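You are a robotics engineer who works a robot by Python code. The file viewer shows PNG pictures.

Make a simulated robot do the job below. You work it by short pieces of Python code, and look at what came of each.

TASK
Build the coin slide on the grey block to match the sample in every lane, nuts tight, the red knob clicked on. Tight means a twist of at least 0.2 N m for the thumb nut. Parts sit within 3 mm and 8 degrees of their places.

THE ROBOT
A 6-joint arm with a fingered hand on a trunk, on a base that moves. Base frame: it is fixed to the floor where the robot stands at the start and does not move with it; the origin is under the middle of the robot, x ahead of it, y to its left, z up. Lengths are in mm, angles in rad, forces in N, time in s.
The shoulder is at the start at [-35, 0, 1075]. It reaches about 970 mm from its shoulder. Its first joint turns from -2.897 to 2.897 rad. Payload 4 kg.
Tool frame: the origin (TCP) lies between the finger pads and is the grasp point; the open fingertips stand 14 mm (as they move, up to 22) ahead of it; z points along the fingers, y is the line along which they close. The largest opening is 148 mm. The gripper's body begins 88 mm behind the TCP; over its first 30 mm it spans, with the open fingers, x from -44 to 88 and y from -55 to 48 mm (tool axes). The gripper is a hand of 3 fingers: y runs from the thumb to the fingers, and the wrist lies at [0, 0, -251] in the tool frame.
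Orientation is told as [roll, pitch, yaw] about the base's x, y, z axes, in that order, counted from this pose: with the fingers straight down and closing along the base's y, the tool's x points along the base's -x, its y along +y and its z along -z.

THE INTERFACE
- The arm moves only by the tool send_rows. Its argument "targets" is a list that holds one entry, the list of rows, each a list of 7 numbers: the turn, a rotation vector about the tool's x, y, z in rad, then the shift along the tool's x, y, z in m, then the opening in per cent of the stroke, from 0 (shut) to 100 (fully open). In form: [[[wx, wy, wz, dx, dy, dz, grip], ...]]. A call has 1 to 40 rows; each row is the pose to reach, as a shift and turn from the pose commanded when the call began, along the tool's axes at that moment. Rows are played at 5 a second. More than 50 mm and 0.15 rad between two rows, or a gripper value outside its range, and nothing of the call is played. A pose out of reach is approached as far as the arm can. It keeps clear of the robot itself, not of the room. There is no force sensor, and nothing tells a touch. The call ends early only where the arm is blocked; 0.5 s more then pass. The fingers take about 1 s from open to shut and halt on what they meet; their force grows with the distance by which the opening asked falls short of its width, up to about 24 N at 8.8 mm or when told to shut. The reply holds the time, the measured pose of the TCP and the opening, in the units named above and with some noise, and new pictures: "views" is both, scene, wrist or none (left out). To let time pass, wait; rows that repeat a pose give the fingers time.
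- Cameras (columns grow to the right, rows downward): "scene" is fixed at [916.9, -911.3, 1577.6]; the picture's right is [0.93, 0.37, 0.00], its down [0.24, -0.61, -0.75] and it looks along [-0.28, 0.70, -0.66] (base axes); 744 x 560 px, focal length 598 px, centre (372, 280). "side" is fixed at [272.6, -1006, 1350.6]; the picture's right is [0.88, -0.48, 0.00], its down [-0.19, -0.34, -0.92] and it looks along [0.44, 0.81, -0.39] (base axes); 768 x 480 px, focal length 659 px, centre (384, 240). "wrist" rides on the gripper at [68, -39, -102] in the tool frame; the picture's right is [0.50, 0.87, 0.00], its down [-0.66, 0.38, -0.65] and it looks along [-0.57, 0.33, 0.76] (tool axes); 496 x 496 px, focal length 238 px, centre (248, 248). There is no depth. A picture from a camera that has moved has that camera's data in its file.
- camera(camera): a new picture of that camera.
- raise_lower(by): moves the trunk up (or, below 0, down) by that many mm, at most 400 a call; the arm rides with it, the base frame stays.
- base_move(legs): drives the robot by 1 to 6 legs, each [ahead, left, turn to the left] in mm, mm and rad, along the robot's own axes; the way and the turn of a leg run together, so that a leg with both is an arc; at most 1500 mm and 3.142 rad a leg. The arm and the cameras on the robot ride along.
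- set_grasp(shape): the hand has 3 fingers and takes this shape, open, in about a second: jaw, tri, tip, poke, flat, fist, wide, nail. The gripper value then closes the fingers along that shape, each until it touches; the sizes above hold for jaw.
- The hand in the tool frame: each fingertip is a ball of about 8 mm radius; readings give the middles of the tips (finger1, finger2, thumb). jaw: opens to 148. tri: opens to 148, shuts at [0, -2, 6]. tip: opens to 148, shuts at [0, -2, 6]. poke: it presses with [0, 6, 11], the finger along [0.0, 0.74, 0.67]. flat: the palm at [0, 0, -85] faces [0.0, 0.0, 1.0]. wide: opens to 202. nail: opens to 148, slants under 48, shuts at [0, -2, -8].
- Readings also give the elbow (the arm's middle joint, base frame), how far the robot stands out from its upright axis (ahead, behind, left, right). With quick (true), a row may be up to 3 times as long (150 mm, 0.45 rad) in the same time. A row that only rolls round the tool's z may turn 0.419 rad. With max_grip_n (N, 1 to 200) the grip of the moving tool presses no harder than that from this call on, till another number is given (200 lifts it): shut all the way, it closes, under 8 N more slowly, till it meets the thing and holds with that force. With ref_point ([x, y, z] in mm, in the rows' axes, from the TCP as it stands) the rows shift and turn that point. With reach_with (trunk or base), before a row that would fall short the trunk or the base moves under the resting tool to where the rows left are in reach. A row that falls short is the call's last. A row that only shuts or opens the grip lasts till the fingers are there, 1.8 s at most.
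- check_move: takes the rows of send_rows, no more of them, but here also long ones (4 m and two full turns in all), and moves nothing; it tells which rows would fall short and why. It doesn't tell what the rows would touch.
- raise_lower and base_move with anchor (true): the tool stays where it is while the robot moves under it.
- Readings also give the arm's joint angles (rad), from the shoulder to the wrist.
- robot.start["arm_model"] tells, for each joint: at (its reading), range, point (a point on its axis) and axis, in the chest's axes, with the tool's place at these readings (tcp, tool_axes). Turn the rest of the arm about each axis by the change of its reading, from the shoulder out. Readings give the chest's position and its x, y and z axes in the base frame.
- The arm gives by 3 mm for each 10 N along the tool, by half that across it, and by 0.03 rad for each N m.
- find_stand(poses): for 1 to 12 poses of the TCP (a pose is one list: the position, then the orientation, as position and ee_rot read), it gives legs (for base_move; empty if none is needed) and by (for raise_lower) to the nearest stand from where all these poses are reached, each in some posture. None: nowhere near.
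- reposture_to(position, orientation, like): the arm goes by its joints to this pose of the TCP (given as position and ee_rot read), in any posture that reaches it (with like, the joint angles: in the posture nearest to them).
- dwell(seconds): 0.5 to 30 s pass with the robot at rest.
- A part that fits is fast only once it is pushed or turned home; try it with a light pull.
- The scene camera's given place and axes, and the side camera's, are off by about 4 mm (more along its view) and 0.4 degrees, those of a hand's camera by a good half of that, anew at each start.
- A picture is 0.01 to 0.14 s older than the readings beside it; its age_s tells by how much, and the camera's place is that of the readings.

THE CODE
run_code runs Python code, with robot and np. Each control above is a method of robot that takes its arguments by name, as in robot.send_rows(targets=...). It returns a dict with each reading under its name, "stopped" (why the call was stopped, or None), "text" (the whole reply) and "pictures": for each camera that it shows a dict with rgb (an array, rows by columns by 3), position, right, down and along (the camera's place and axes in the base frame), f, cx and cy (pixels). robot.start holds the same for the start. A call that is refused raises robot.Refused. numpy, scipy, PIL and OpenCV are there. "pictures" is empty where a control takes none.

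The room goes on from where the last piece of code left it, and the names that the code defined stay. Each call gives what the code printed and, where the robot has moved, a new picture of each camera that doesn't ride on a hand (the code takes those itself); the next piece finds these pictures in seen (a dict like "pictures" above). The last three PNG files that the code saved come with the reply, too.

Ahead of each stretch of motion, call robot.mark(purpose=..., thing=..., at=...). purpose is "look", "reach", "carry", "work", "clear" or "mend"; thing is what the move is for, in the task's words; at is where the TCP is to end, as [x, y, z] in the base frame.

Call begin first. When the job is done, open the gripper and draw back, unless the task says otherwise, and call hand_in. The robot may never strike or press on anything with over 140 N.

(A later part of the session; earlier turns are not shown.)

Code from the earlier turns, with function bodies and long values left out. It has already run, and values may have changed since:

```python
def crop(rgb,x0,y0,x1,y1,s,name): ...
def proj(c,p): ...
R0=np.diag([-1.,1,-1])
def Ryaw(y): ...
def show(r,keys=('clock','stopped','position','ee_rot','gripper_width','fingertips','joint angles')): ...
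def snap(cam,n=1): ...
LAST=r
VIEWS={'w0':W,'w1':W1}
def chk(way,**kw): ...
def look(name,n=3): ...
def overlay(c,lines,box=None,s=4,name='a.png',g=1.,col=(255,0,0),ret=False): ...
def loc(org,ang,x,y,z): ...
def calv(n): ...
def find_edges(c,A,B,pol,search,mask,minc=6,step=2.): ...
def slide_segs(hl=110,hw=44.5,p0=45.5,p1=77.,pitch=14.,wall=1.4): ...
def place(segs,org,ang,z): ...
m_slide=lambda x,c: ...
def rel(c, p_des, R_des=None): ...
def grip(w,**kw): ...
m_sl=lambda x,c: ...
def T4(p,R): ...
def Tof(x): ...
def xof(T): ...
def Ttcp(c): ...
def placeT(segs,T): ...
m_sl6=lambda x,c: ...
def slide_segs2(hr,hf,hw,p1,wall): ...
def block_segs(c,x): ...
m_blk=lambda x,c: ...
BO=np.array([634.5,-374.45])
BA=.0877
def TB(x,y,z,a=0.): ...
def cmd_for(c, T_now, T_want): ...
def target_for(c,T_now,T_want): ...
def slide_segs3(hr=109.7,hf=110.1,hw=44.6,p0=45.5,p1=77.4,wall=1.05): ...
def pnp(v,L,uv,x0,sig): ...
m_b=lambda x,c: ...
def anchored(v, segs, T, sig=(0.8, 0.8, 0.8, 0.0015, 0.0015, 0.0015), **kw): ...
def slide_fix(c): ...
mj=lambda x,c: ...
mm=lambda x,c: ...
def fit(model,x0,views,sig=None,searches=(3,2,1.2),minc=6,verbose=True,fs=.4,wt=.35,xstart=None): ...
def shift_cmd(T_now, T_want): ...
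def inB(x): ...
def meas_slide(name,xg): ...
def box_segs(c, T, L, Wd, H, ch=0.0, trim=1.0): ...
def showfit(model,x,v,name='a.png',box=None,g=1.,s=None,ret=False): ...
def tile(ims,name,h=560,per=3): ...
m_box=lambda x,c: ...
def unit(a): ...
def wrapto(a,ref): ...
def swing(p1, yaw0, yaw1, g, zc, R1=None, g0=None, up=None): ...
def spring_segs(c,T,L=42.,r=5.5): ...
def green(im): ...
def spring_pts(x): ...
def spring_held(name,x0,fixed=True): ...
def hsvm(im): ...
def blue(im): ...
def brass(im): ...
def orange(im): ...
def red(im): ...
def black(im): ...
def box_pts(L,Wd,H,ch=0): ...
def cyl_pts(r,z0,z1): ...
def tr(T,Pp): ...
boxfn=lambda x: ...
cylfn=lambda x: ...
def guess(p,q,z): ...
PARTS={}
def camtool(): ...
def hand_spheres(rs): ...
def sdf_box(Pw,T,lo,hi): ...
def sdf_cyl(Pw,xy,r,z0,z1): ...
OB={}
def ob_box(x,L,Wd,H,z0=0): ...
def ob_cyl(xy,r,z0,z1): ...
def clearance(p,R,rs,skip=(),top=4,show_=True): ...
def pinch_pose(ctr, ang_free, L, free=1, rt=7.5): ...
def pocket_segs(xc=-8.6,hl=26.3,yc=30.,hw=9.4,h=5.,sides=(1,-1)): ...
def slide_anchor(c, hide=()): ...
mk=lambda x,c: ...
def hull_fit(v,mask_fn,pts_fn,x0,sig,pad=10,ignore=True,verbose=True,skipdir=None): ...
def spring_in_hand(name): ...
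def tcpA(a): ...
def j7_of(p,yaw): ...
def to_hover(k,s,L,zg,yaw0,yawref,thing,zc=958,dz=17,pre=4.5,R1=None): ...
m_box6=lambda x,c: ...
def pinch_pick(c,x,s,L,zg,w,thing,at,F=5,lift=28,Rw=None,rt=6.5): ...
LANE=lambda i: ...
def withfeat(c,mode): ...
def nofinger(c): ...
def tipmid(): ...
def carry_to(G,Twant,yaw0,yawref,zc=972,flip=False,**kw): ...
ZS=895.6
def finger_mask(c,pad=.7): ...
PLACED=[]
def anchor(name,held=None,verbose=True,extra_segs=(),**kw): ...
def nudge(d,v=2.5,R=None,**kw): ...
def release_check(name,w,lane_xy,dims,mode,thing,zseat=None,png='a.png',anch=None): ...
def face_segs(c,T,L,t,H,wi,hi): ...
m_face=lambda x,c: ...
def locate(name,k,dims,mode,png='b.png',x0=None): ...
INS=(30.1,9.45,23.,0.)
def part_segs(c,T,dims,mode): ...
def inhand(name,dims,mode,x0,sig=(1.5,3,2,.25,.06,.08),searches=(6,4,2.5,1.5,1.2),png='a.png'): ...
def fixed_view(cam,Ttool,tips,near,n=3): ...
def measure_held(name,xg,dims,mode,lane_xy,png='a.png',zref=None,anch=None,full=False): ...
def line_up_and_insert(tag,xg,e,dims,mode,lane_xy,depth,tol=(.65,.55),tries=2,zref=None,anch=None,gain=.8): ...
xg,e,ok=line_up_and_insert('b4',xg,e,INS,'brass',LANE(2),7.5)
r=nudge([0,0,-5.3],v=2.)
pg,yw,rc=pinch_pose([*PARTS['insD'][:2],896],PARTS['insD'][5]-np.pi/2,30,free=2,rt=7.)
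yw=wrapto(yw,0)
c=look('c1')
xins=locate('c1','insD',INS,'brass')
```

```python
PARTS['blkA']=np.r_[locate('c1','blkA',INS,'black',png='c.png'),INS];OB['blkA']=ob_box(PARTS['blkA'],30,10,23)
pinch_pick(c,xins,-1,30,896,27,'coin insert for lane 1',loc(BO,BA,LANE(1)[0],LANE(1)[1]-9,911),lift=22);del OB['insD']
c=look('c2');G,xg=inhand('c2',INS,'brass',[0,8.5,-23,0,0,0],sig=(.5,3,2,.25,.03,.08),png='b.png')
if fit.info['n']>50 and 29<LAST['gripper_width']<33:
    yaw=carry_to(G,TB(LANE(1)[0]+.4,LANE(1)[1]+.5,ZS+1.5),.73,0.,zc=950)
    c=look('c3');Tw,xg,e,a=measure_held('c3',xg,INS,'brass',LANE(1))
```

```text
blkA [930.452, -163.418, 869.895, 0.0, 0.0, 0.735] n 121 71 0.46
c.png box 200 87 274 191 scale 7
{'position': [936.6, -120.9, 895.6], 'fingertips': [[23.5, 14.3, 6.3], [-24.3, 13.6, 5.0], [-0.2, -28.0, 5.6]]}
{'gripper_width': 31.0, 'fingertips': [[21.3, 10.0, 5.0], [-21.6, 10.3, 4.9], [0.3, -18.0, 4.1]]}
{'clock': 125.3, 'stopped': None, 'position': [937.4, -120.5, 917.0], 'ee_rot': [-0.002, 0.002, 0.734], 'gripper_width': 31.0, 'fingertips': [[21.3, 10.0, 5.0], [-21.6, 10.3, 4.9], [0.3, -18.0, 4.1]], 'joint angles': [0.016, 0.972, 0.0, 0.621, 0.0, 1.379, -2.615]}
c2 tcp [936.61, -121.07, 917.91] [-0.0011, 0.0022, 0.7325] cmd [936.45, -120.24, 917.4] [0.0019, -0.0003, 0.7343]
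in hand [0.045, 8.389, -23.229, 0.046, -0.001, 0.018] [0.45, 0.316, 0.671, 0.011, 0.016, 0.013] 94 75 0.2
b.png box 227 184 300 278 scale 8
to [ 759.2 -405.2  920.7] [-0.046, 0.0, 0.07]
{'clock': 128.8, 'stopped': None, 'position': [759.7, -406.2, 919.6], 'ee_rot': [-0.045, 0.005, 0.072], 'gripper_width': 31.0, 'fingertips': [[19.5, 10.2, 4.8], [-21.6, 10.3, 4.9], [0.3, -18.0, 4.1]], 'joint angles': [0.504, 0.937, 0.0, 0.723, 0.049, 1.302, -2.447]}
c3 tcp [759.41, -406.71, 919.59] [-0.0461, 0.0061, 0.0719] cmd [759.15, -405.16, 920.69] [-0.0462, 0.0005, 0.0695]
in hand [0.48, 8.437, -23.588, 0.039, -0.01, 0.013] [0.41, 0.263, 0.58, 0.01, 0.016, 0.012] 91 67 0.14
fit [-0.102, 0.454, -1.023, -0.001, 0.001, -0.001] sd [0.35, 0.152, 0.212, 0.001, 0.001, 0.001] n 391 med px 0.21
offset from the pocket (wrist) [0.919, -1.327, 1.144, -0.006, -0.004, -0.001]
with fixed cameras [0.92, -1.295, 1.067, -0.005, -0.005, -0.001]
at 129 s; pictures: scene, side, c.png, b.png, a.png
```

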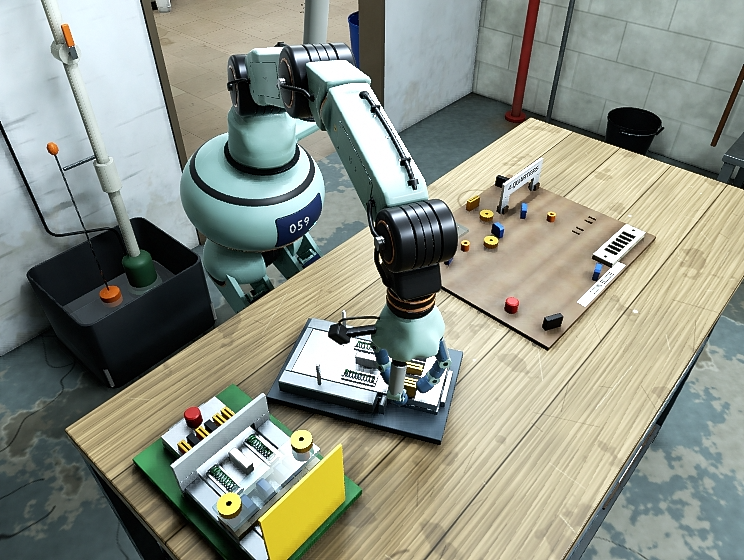

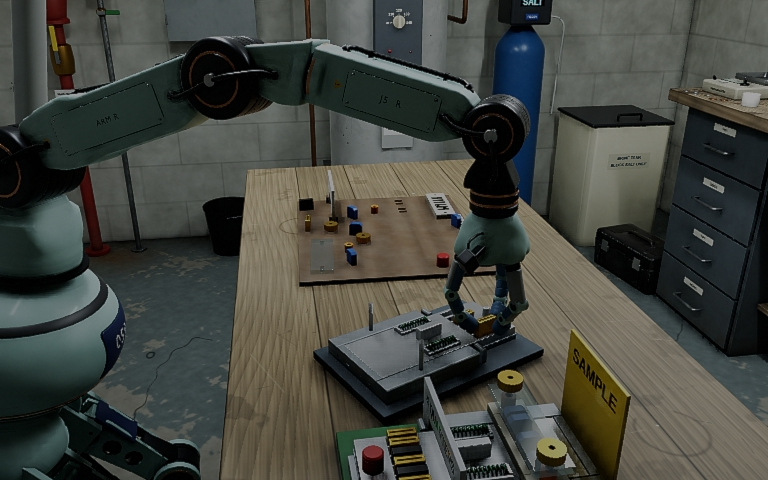

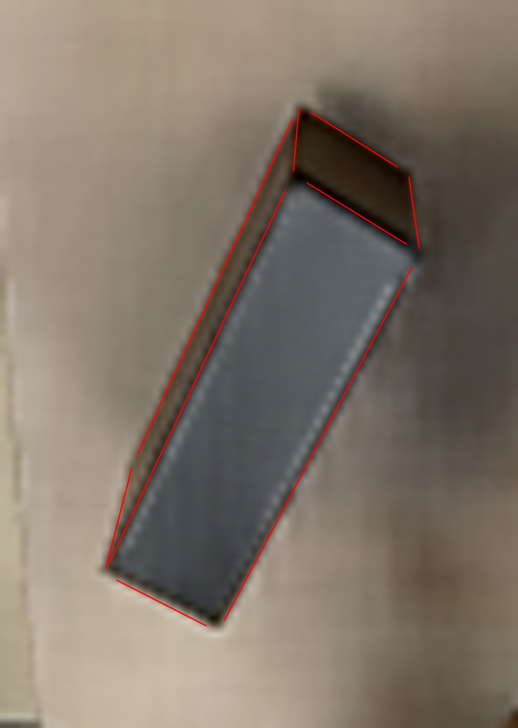

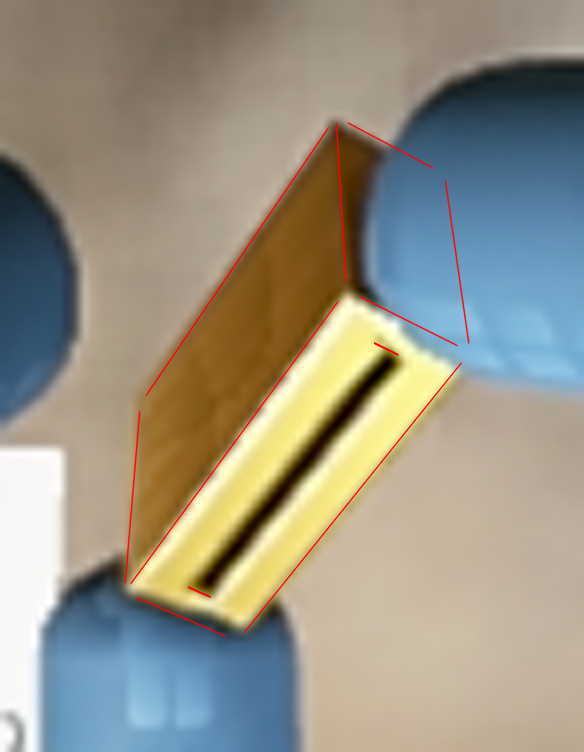

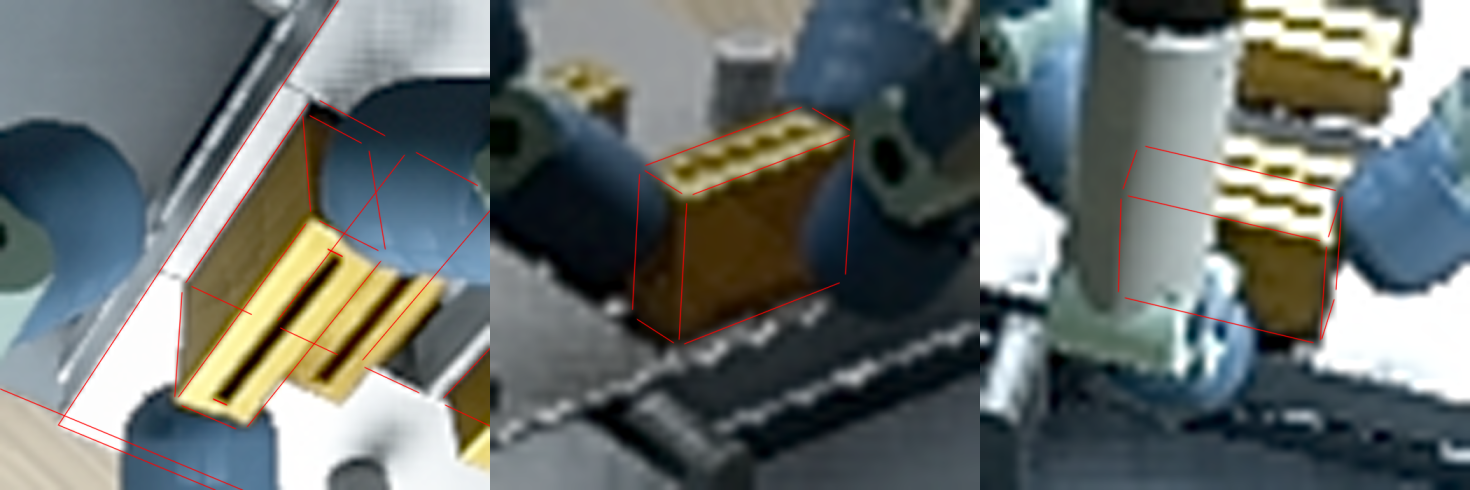

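```python
xg,e,ok=line_up_and_insert('c4',xg,e,INS,'brass',LANE(1),7.5,tol=(.7,.65),gain=1.)
```

```text
c4_0 tcp [757.94, -404.9, 920.47] [-0.0451, 0.0039, 0.0718] cmd [758.12, -403.91, 920.65] [-0.0462, 0.0005, 0.0695]
in hand [0.493, 6.777, -24.376, -0.042, -0.027, 0.002] [0.379, 0.287, 0.607, 0.011, 0.025, 0.015] 82 68 0.19
fit [-0.287, 0.438, -0.486, 0.001, 0.0, -0.0] sd [0.39, 0.155, 0.223, 0.001, 0.001, 0.001] n 399 med px 0.19
offset from the pocket (wrist) [-0.18, -1.312, 0.695, -0.087, -0.023, -0.012]
with fixed cameras [-0.084, -1.298, 0.5, -0.089, -0.025, -0.013]
c4_1 tcp [757.9, -403.73, 920.96] [-0.0459, 0.0037, 0.071] cmd [758.18, -402.59, 920.65] [-0.0462, 0.0005, 0.0695]
in hand [0.9, 8.81, -23.956, 0.045, -0.018, 0.001] [0.403, 0.277, 0.569, 0.01, 0.015, 0.012] 91 74 0.15
fit [-0.189, 0.469, -1.169, 0.002, 0.001, -0.001] sd [0.343, 0.154, 0.235, 0.001, 0.001, 0.001] n 423 med px 0.21
offset from the pocket (wrist) [0.221, 1.744, 2.14, -0.003, -0.015, -0.014]
with fixed cameras [0.421, 1.861, 1.941, -0.001, -0.017, -0.014]
not lined up
at 130 s; pictures: scene, side, a.png
```

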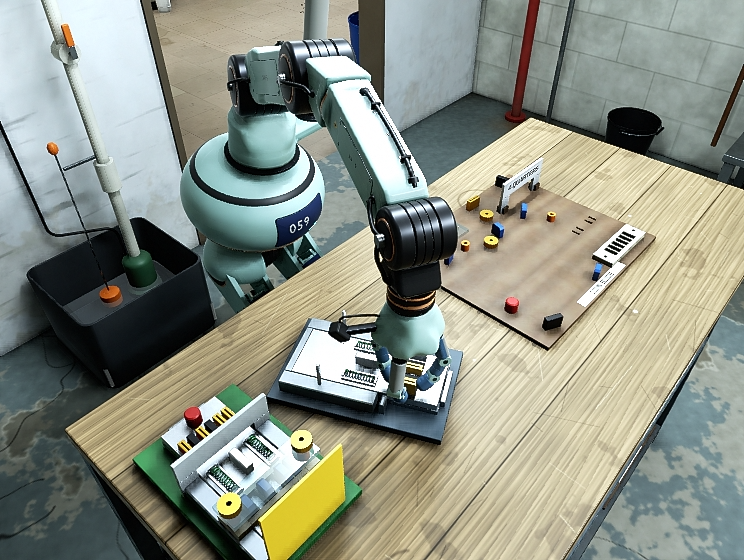

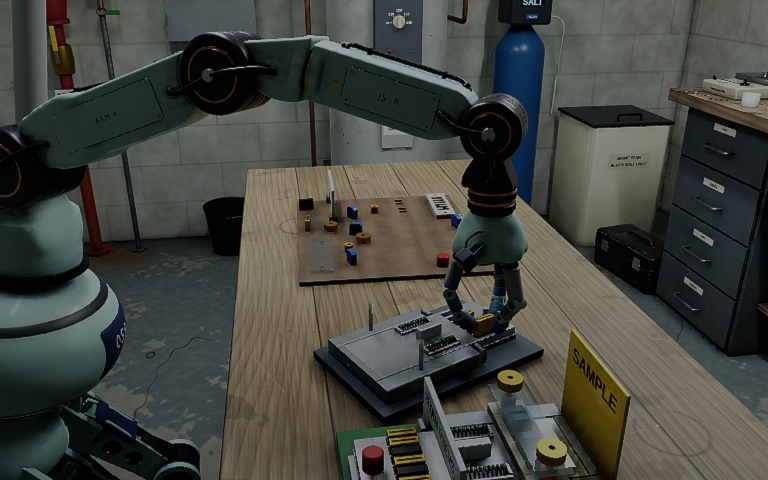

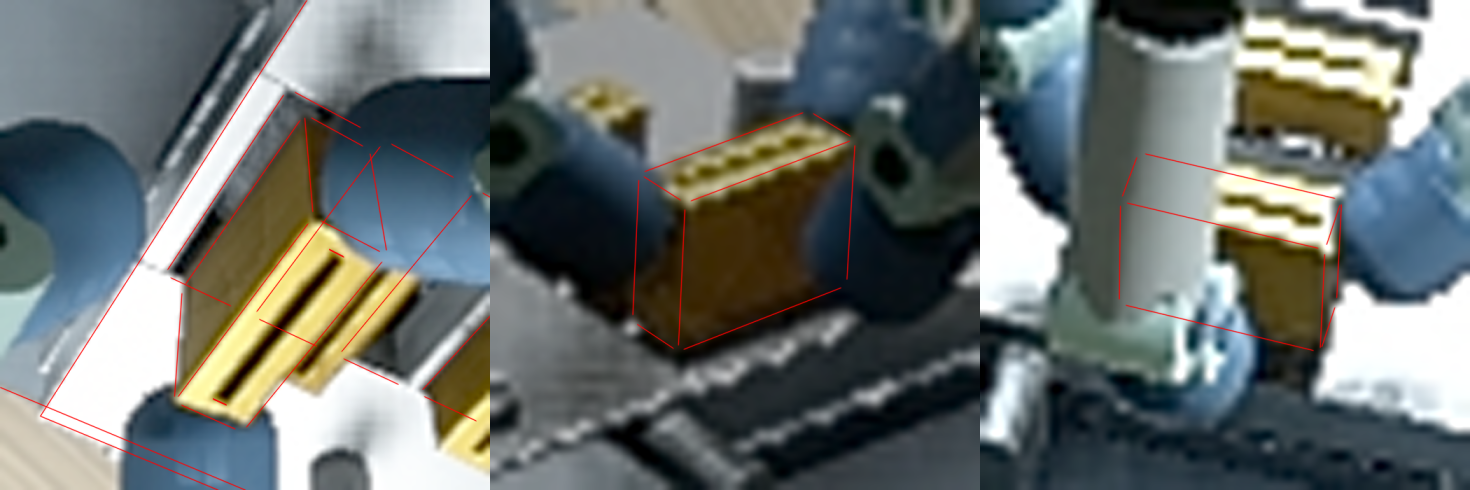

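```python
def measure_held(name,xg,dims,mode,lane_xy,png='a.png',zref=None,anch=None,full=False):
    c=VIEWS[name];cw=withfeat(nofinger(calv(name)),mode);Tt=Ttcp(c)@T4([0,0,0],R0);sig=(.3,.6,.4,.03,.01,.02)
    x=fit(lambda x,c:part_segs(c,Tt@Tof(x),dims,mode),xg,[cw],sig=sig,searches=(1.5,1.2),verbose=False);G=T4([0,0,0],R0)@Tof(x)
    print('in hand',np.round(x,3).tolist(),fit.info['n'],fit.info['inl'],round(fit.info['med'],2))
    a=(anch or anchor)(name,held=tr(Ttcp(c)@G,box_pts(dims[0]+2,dims[1]+2,dims[2]+1)-[0,0,.5]),verbose=False)
    Tw=tcpA(a)@G;Tp=TB(*lane_xy,ZS if zref is None else zref);e=xof(np.linalg.inv(Tp)@Tw);print('offset from the pocket',np.round(e,3).tolist(),'anchor',fit.info['n'],round(fit.info['med'],2))
    if png:
        fx=[calv(snap(k,3)) for k in ('side','scene')]
        L=[[A,B] for A,B,p in a['segs']+part_segs(a,Tw,dims,mode) if p is not None];u,v=proj(a,Tw[:3,3])
        ims=[overlay(a,L,box=(u-55,v-45,u+45,v+55),s=7,ret=True,g=.6)]
        for k in fx:
            u,v=proj(k,Tw[:3,3]);ims.append(overlay(k,[[A,B] for A,B,p in box_segs(k,Tw,*dims) if p is not None],box=(u-25,v-30,u+25,v+20),s=14,ret=True,g=.7))
        if full: ims.append(overlay(a,L,box=(0,0,496,400),s=2,ret=True,g=.8))
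        tile(ims,png,h=640 if full else 490,per=2 if full else 3)
    return Tw,np.array(xg),e,a
xg=np.array([.3,8.45,-23.45,.042,-.008,.012])
for v in ('c4_0','c4_1'): Tw,xg,e,a=measure_held(v,xg,INS,'brass',LANE(1),png=None)
xg,e,ok=line_up_and_insert('c5',xg,e,INS,'brass',LANE(1),7.5,tol=(.7,.65),gain=.9,tries=1)
```

```text
in hand [0.269, 8.528, -23.412, 0.043, -0.008, 0.008] 89 61 0.22
offset from the pocket [-0.359, 0.5, 1.566, -0.003, -0.004, -0.007] anchor 420 0.16
in hand [0.342, 8.615, -23.408, 0.048, -0.008, 0.007] 90 73 0.14
offset from the pocket [-0.338, 1.584, 2.698, -0.0, -0.005, -0.009] anchor 423 0.21
c5_0 tcp [758.53, -403.75, 920.52] [-0.0436, 0.0038, 0.0719] cmd [758.61, -403.98, 919.05] [-0.0462, 0.0005, 0.0695]
in hand [0.334, 8.381, -23.385, 0.036, -0.008, 0.009] 89 60 0.24
offset from the pocket [-0.092, 0.647, 0.909, -0.01, -0.004, -0.006] anchor 423 0.21
{'position': [759.0, -403.7, 909.9], 'fingertips': [[19.9, 9.1, 4.2], [-21.6, 10.3, 4.9], [0.3, -18.0, 4.1]]}
c5_in tcp [758.43, -404.39, 911.4] [-0.0442, 0.0053, 0.0707] cmd [758.69, -404.3, 910.64] [-0.0462, 0.0005, 0.0695]
in hand [0.335, 9.091, -23.297, 0.07, -0.009, 0.012] 87 49 0.48
offset from the pocket [0.383, 1.375, -8.192, 0.026, -0.004, -0.003] anchor 348 0.18
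at 132 s; pictures: scene, side, a.png
```

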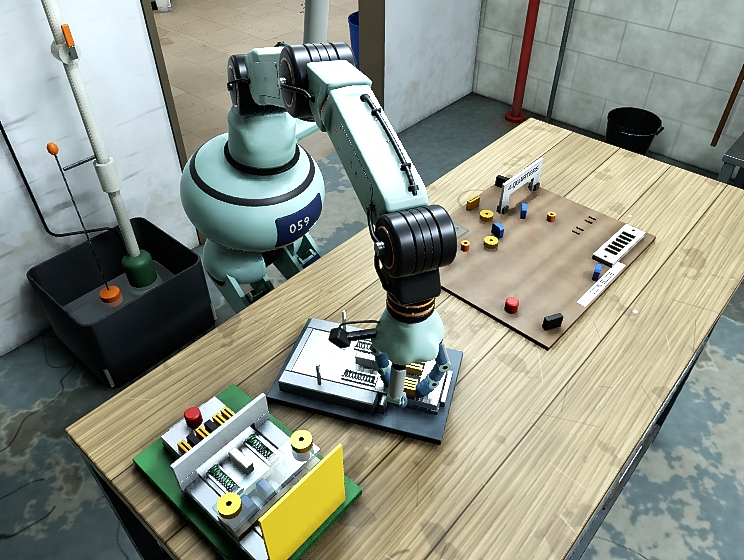

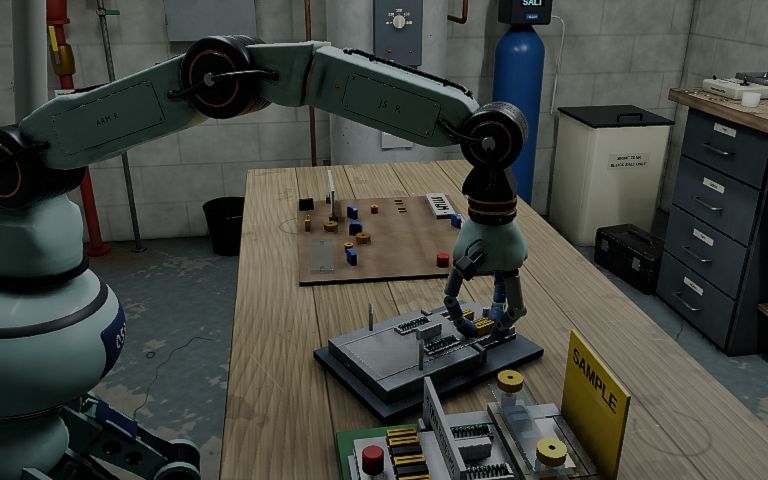

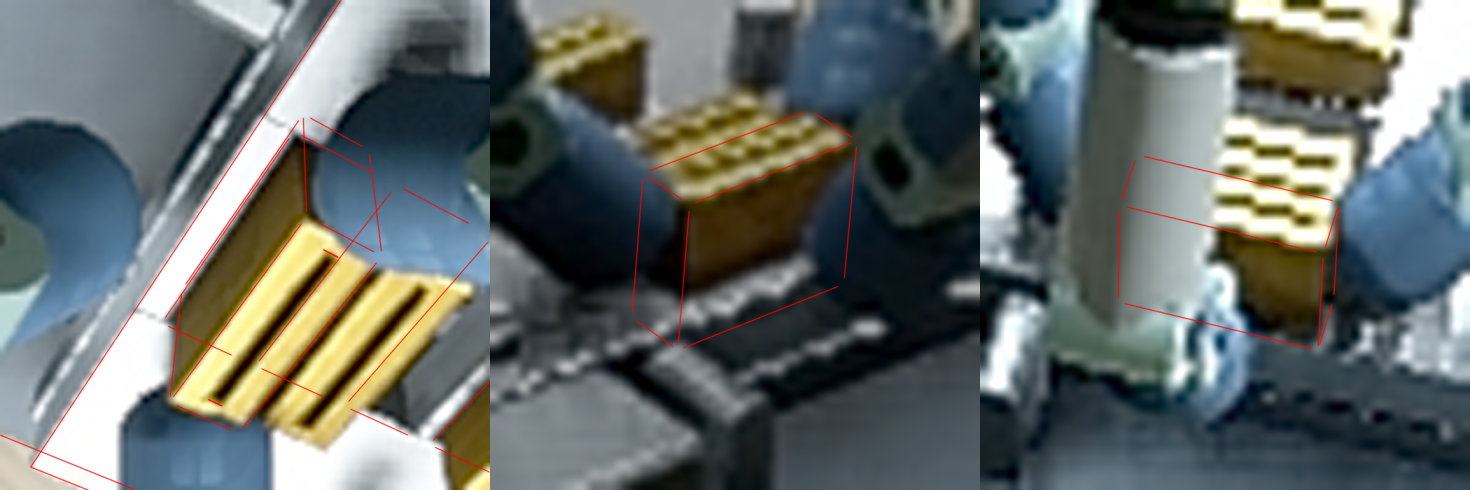

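```python
import inspect
r=release_check('c6',38,LANE(1),INS,'brass','coin insert in lane 1')
print(r)
PLACED.append((TB(*LANE(1),ZS-12),INS)); OB['L1']=ob_box(xof(PLACED[-1][0]),30,10,23)
```

```text
{'position': [759.1, -403.6, 910.4], 'gripper_width': 37.9, 'fingertips': [[23.1, 14.9, 5.8], [-22.8, 13.8, 6.3], [-0.3, -27.3, 5.8]]}
c6 tcp [758.48, -404.33, 911.93] [-0.0446, 0.0048, 0.0706] cmd [758.69, -404.3, 910.64] [-0.0462, 0.0005, 0.0695]
seat offset [0.36, -0.58, 0.47, 0.01, 0.01, 0.0]
[ 0.4 -0.6  0.5  0.   0.   0. ]
at 133 s; pictures: scene, side, a.png
```

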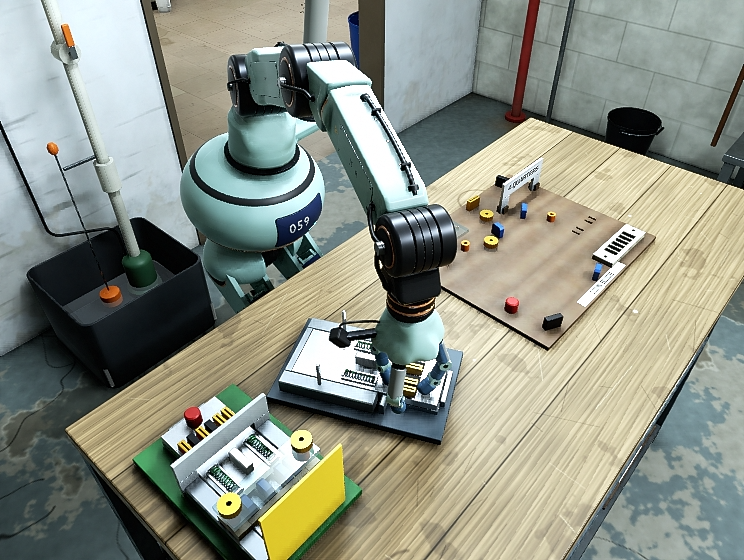

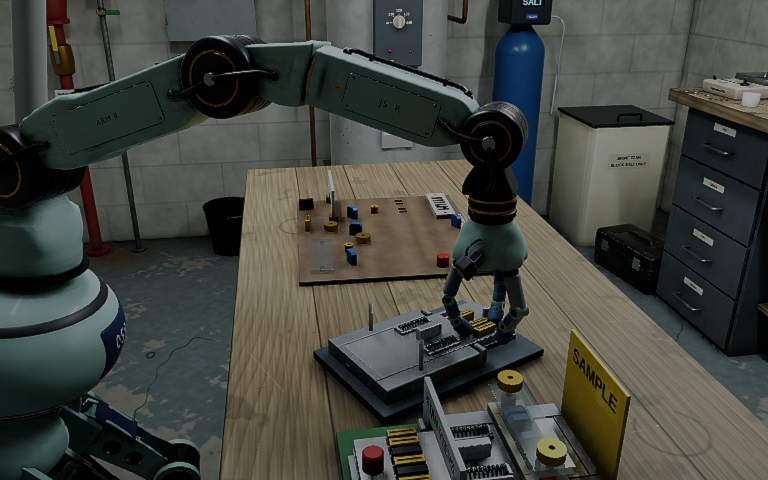

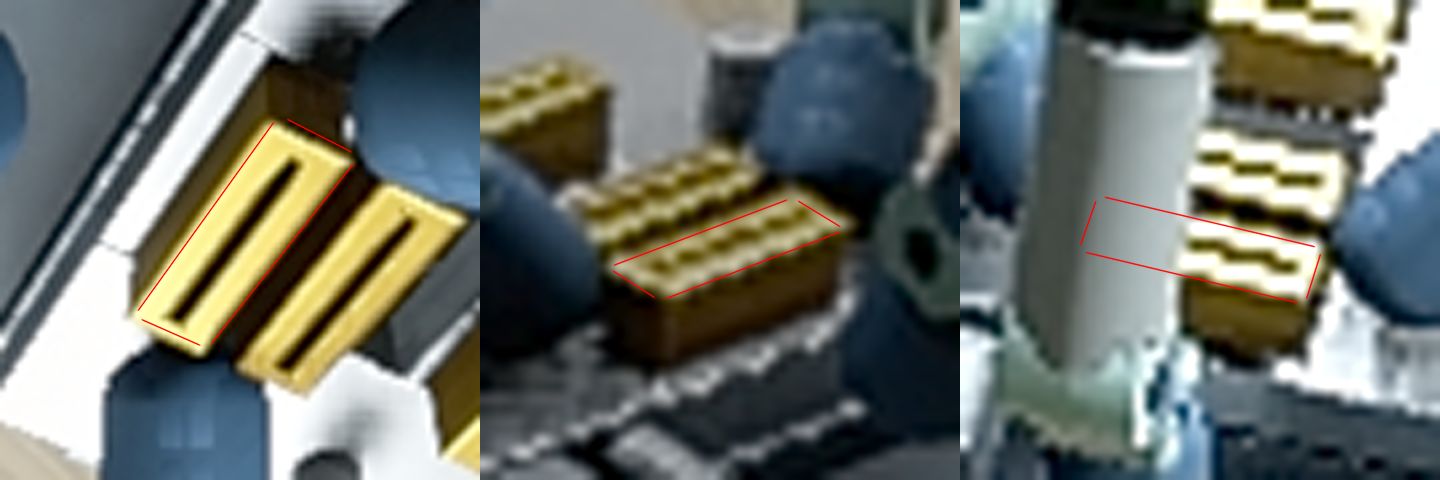

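```python
yaw=to_hover('blkA',1,30.1,896,0.07,-2.41,'blank insert for lane 3')
c=look('d1');x=locate('d1','blkA',INS,'black')
pg,yw,rc=pinch_pose([*x[:2],896],x[5]+np.pi/2,30.1,free=2,rt=6.5);clearance(pg,Ryaw(yw),rc+4.5,skip=('blkA','board'))
```

```text
{'clock': 138.6, 'stopped': None, 'position': [923.2, -153.9, 914.1], 'ee_rot': [0.0, 0.0, -2.406], 'gripper_width': 42.5, 'fingertips': [[24.9, 15.4, 5.7], [-26.1, 15.0, 5.4], [0.4, -30.3, 6.1]], 'joint angles': [0.068, 0.958, 0.0, 0.66, 0.01, 1.356, 0.468]}
d1 tcp [921.98, -154.12, 913.79] [-0.0009, -0.0019, -2.4052] cmd [921.92, -153.97, 913.0] [0.0, 0.0, -2.4067]
blkA [929.815, -166.335, 869.669, 0.0, 0.0, 0.73] n 90 78 0.17
b.png box 235 175 303 262 scale 7
[(20.7, 'knob', 'th'), (104.6, 'pawlD', 'cam'), (144.9, 'slide', 'f2'), (145.1, 'nutA', 'th')]
at 139 s; pictures: scene, side, b.png
```

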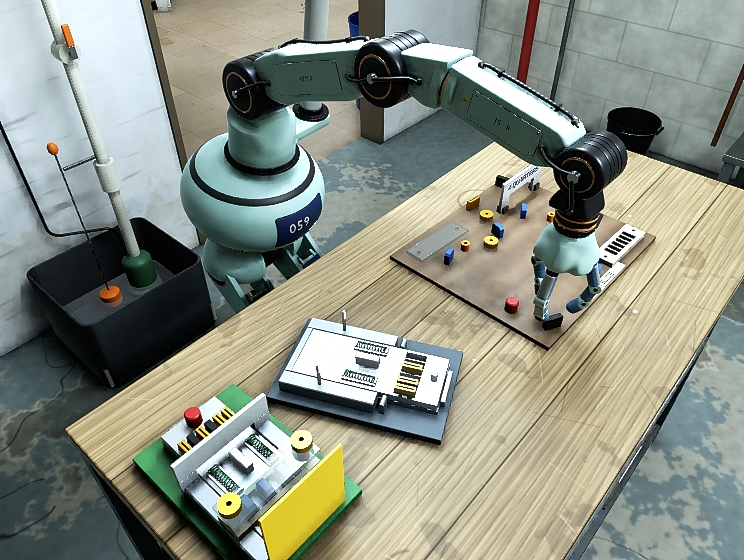

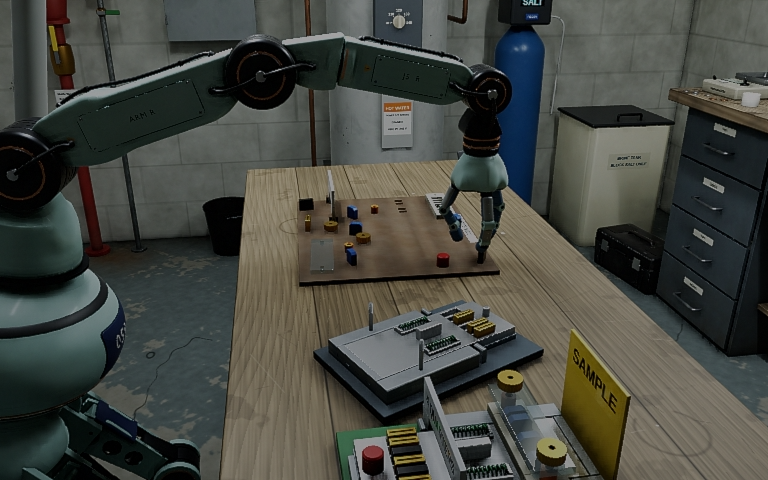

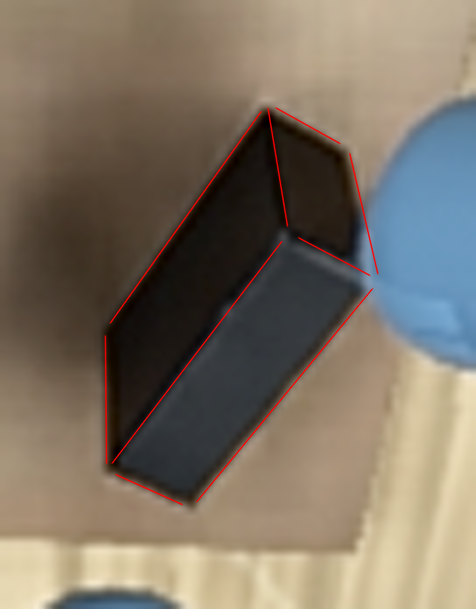

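```python
cw=withfeat(calv('d1'),'black')
xx=fit(lambda x,c:box_segs(c,Tof(x[:6]),x[6],x[7],x[8]),list(x)+[30.1,9.45,22.3],[cw],sig=[2,2,.5,0,0,.05,.5,.3,2],searches=(3,2,1.2))
u,v=proj(cw,x[:3]+[0,0,12])
a=overlay(cw,[],box=(u-45,v-55,u+45,v+45),s=9,ret=True,g=.45)
b=overlay(cw,[[A,B] for A,B,p in box_segs(cw,Tof(xx[:6]),*xx[6:9]) if p is not None],box=(u-45,v-55,u+45,v+45),s=9,ret=True,g=.45)
tile([a,b],'a.png',h=800,per=2)
```

```text
fit [929.663, -166.639, 869.651, 0.0, 0.0, 0.73, 30.011, 9.369, 22.552] sd [0.175, 0.425, 0.488, 0.0, 0.0, 0.012, 0.356, 0.202, 0.514] n 90 med px 0.11
at 139 s; pictures: a.png
```

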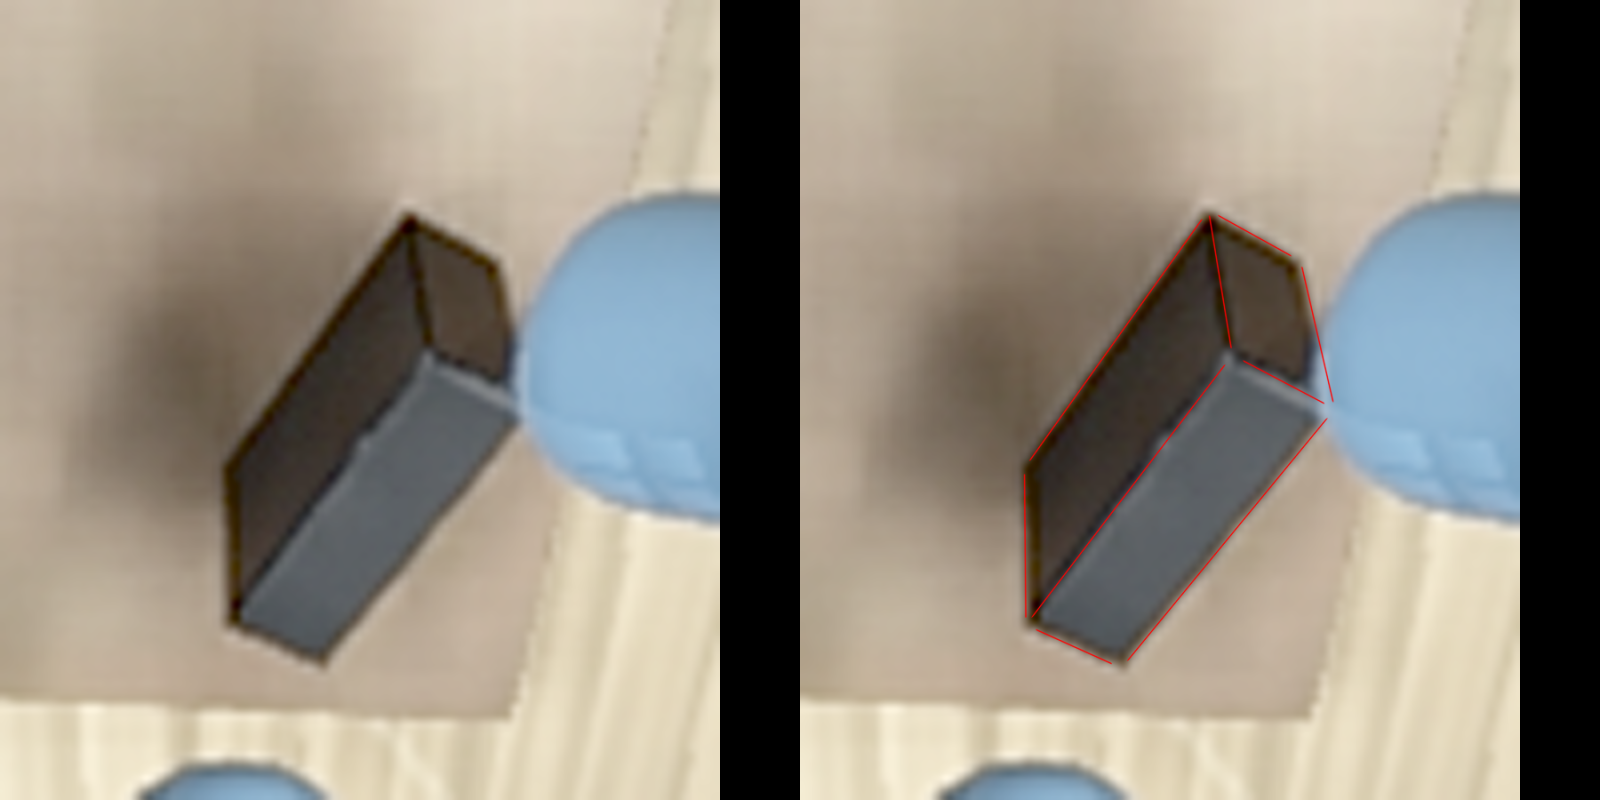

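```python
BLK=(30.0,9.4,22.6,0)
x=xx[:6]
pinch_pick(c,x,1,30.1,896,27,'blank insert for lane 3',TB(*LANE(3),ZS+16)[:3,3])
del OB['blkA']
look('d2');G,xg=inhand('d2',BLK,'black',[0,8.5,-23.4,0,0,0],sig=(.5,3,2,.25,.03,.08))
```

```text
{'position': [922.0, -158.4, 894.9], 'fingertips': [[24.9, 15.4, 5.7], [-26.1, 15.0, 5.4], [0.4, -30.3, 6.1]]}
{'gripper_width': 31.7, 'fingertips': [[21.4, 9.0, 4.9], [-20.5, 9.2, 5.0], [-0.3, -18.8, 4.3]]}
{'clock': 146.4, 'stopped': None, 'position': [923.3, -158.7, 922.5], 'ee_rot': [0.002, -0.001, -2.414], 'gripper_width': 31.6, 'fingertips': [[21.4, 9.0, 4.9], [-20.5, 9.2, 5.0], [-0.3, -18.8, 4.3]], 'joint angles': [0.075, 0.956, 0.0, 0.637, 0.01, 1.379, 0.471]}
d2 tcp [921.21, -157.44, 922.45] [0.0008, -0.0003, -2.4134] cmd [921.3, -157.22, 923.21] [0.0009, 0.0019, -2.4133]
in hand [0.398, 6.438, -22.942, -0.026, 0.019, 0.025] [0.453, 0.3, 0.685, 0.012, 0.017, 0.011] 93 77 0.26
a.png box 226 184 298 278 scale 8
at 146 s; pictures: scene, side, a.png
```

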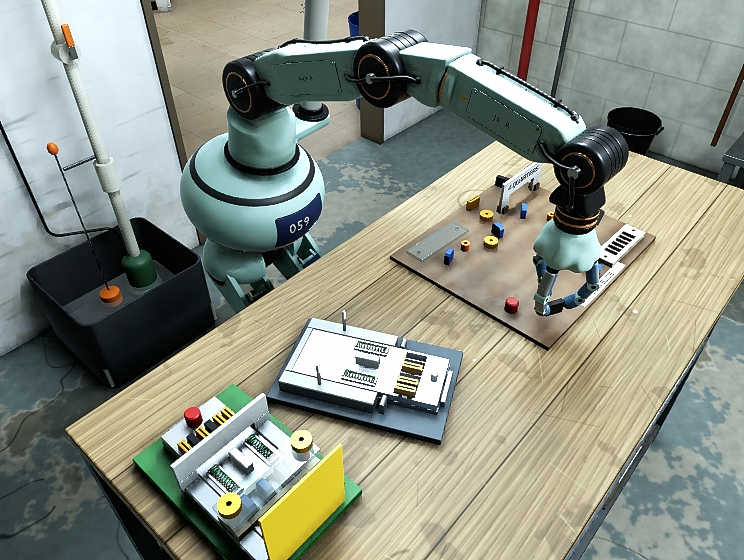

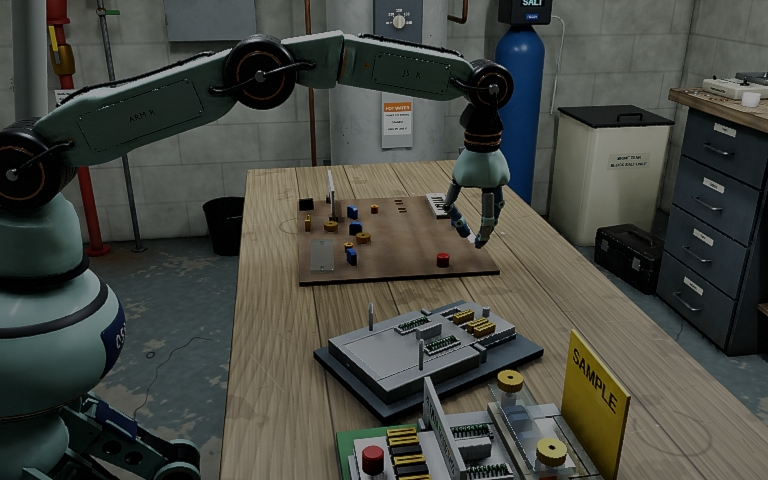

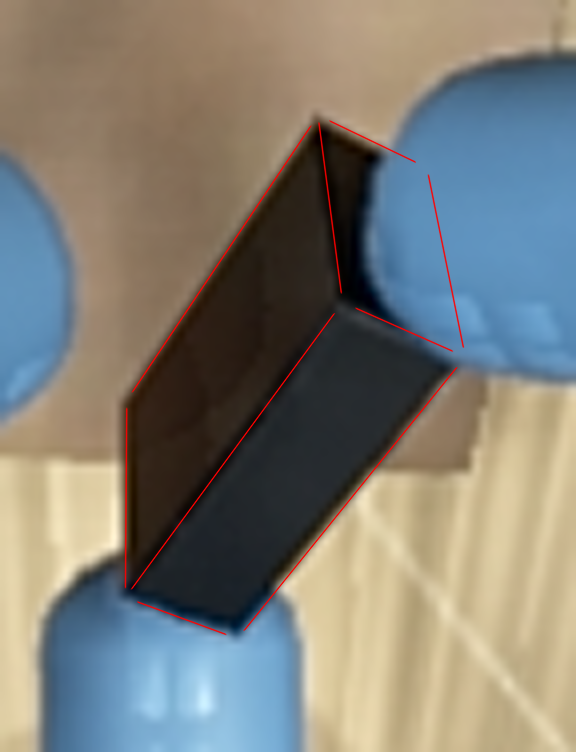

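```python
yaw=carry_to(G,TB(*LANE(3),ZS+2),-2.41,-3.05,zc=950,flip=True)
look('d3');Tw,xg,e,a=measure_held('d3',xg,BLK,'black',LANE(3),full=True)
```

```text
to [ 756.2 -363.4  920.4] [0.026, -0.018, -3.079]
{'clock': 149.5, 'stopped': None, 'position': [756.5, -366.1, 921.4], 'ee_rot': [0.024, -0.019, -3.078], 'gripper_width': 31.7, 'fingertips': [[21.4, 9.0, 4.9], [-20.5, 9.2, 5.0], [-0.3, -18.8, 4.3]], 'joint angles': [0.464, 0.82, 0.0, 0.948, 0.047, 1.218, 0.737]}
d3 tcp [755.15, -363.99, 921.76] [0.0243, -0.0214, -3.078] cmd [756.25, -363.43, 920.36] [0.0261, -0.0183, -3.0794]
in hand [0.366, 6.622, -22.987, -0.018, 0.018, 0.02] 93 68 0.32
offset from the pocket [0.272, -0.727, 3.556, 0.005, -0.002, 3.135] anchor 496 0.23
at 150 s; pictures: scene, side, a.png
```

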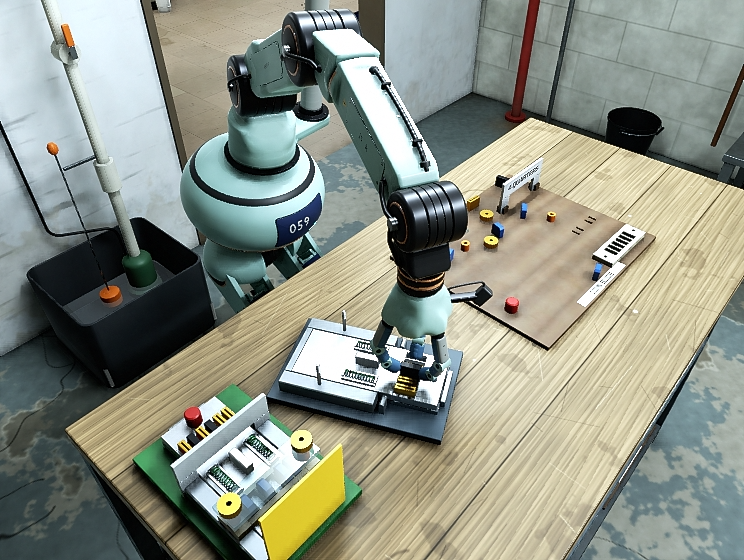

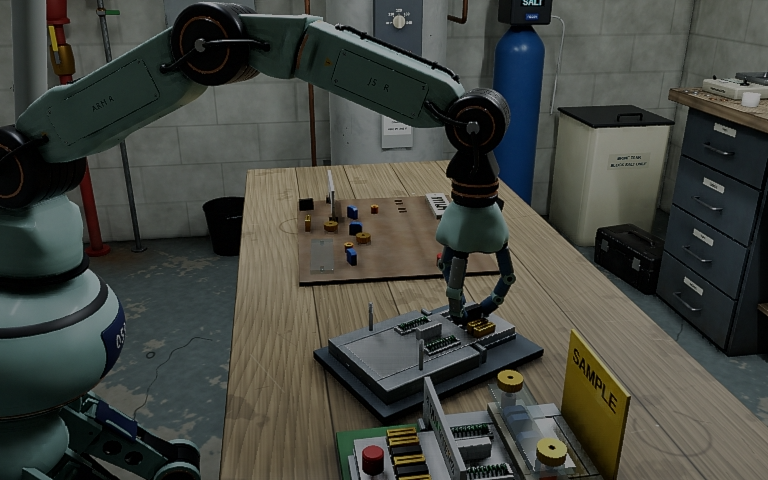

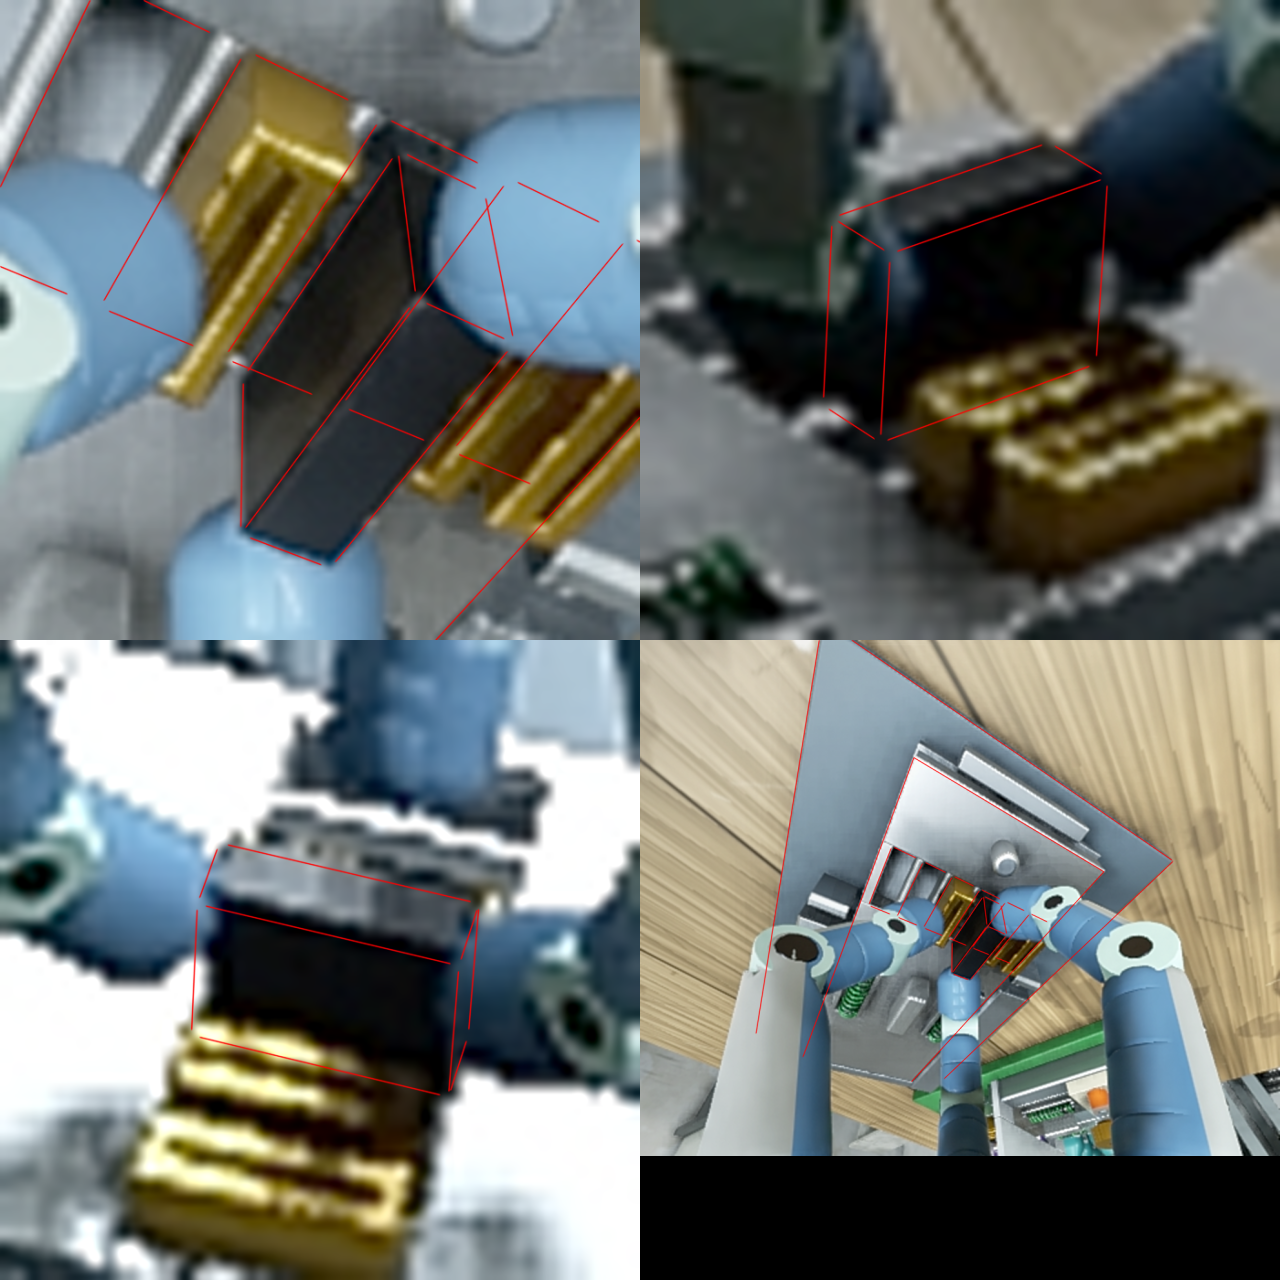

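```python
xg,e,ok=line_up_and_insert('d4',xg,e,BLK,'black',LANE(3),5.5,tol=(.7,.65),gain=.9);print(ok)
```

```text
d4_0 tcp [755.41, -362.33, 918.61] [0.023, -0.02, -3.0797] cmd [755.95, -362.8, 917.9] [0.0261, -0.0183, -3.0794]
in hand [0.427, 6.461, -23.0, -0.026, 0.019, 0.025] 90 65 0.28
offset from the pocket [0.6, 0.792, 1.092, -0.004, 0.0, 3.14] anchor 484 0.21
d4_1 tcp [754.6, -363.11, 917.61] [0.0249, -0.0217, -3.0787] cmd [755.47, -363.56, 917.9] [0.0261, -0.0183, -3.0794]
in hand [0.413, 6.749, -22.979, -0.017, 0.019, 0.02] 90 67 0.34
offset from the pocket [-0.325, 0.604, -0.14, 0.007, -0.001, 3.135] anchor 500 0.23
{'position': [756.1, -363.7, 913.1], 'fingertips': [[21.4, 9.0, 4.9], [-20.5, 9.2, 5.0], [-0.3, -18.8, 4.3]]}
d4_in tcp [754.85, -363.18, 913.6] [0.0252, -0.0214, -3.0781] cmd [755.66, -363.85, 912.54] [0.0261, -0.0183, -3.0794]
in hand [0.362, 6.216, -23.025, -0.03, 0.019, 0.034] 85 76 0.17
offset from the pocket [0.672, 0.848, -5.057, -0.007, -0.001, -3.134] anchor 497 0.24
True
at 152 s; pictures: scene, side, a.png
```

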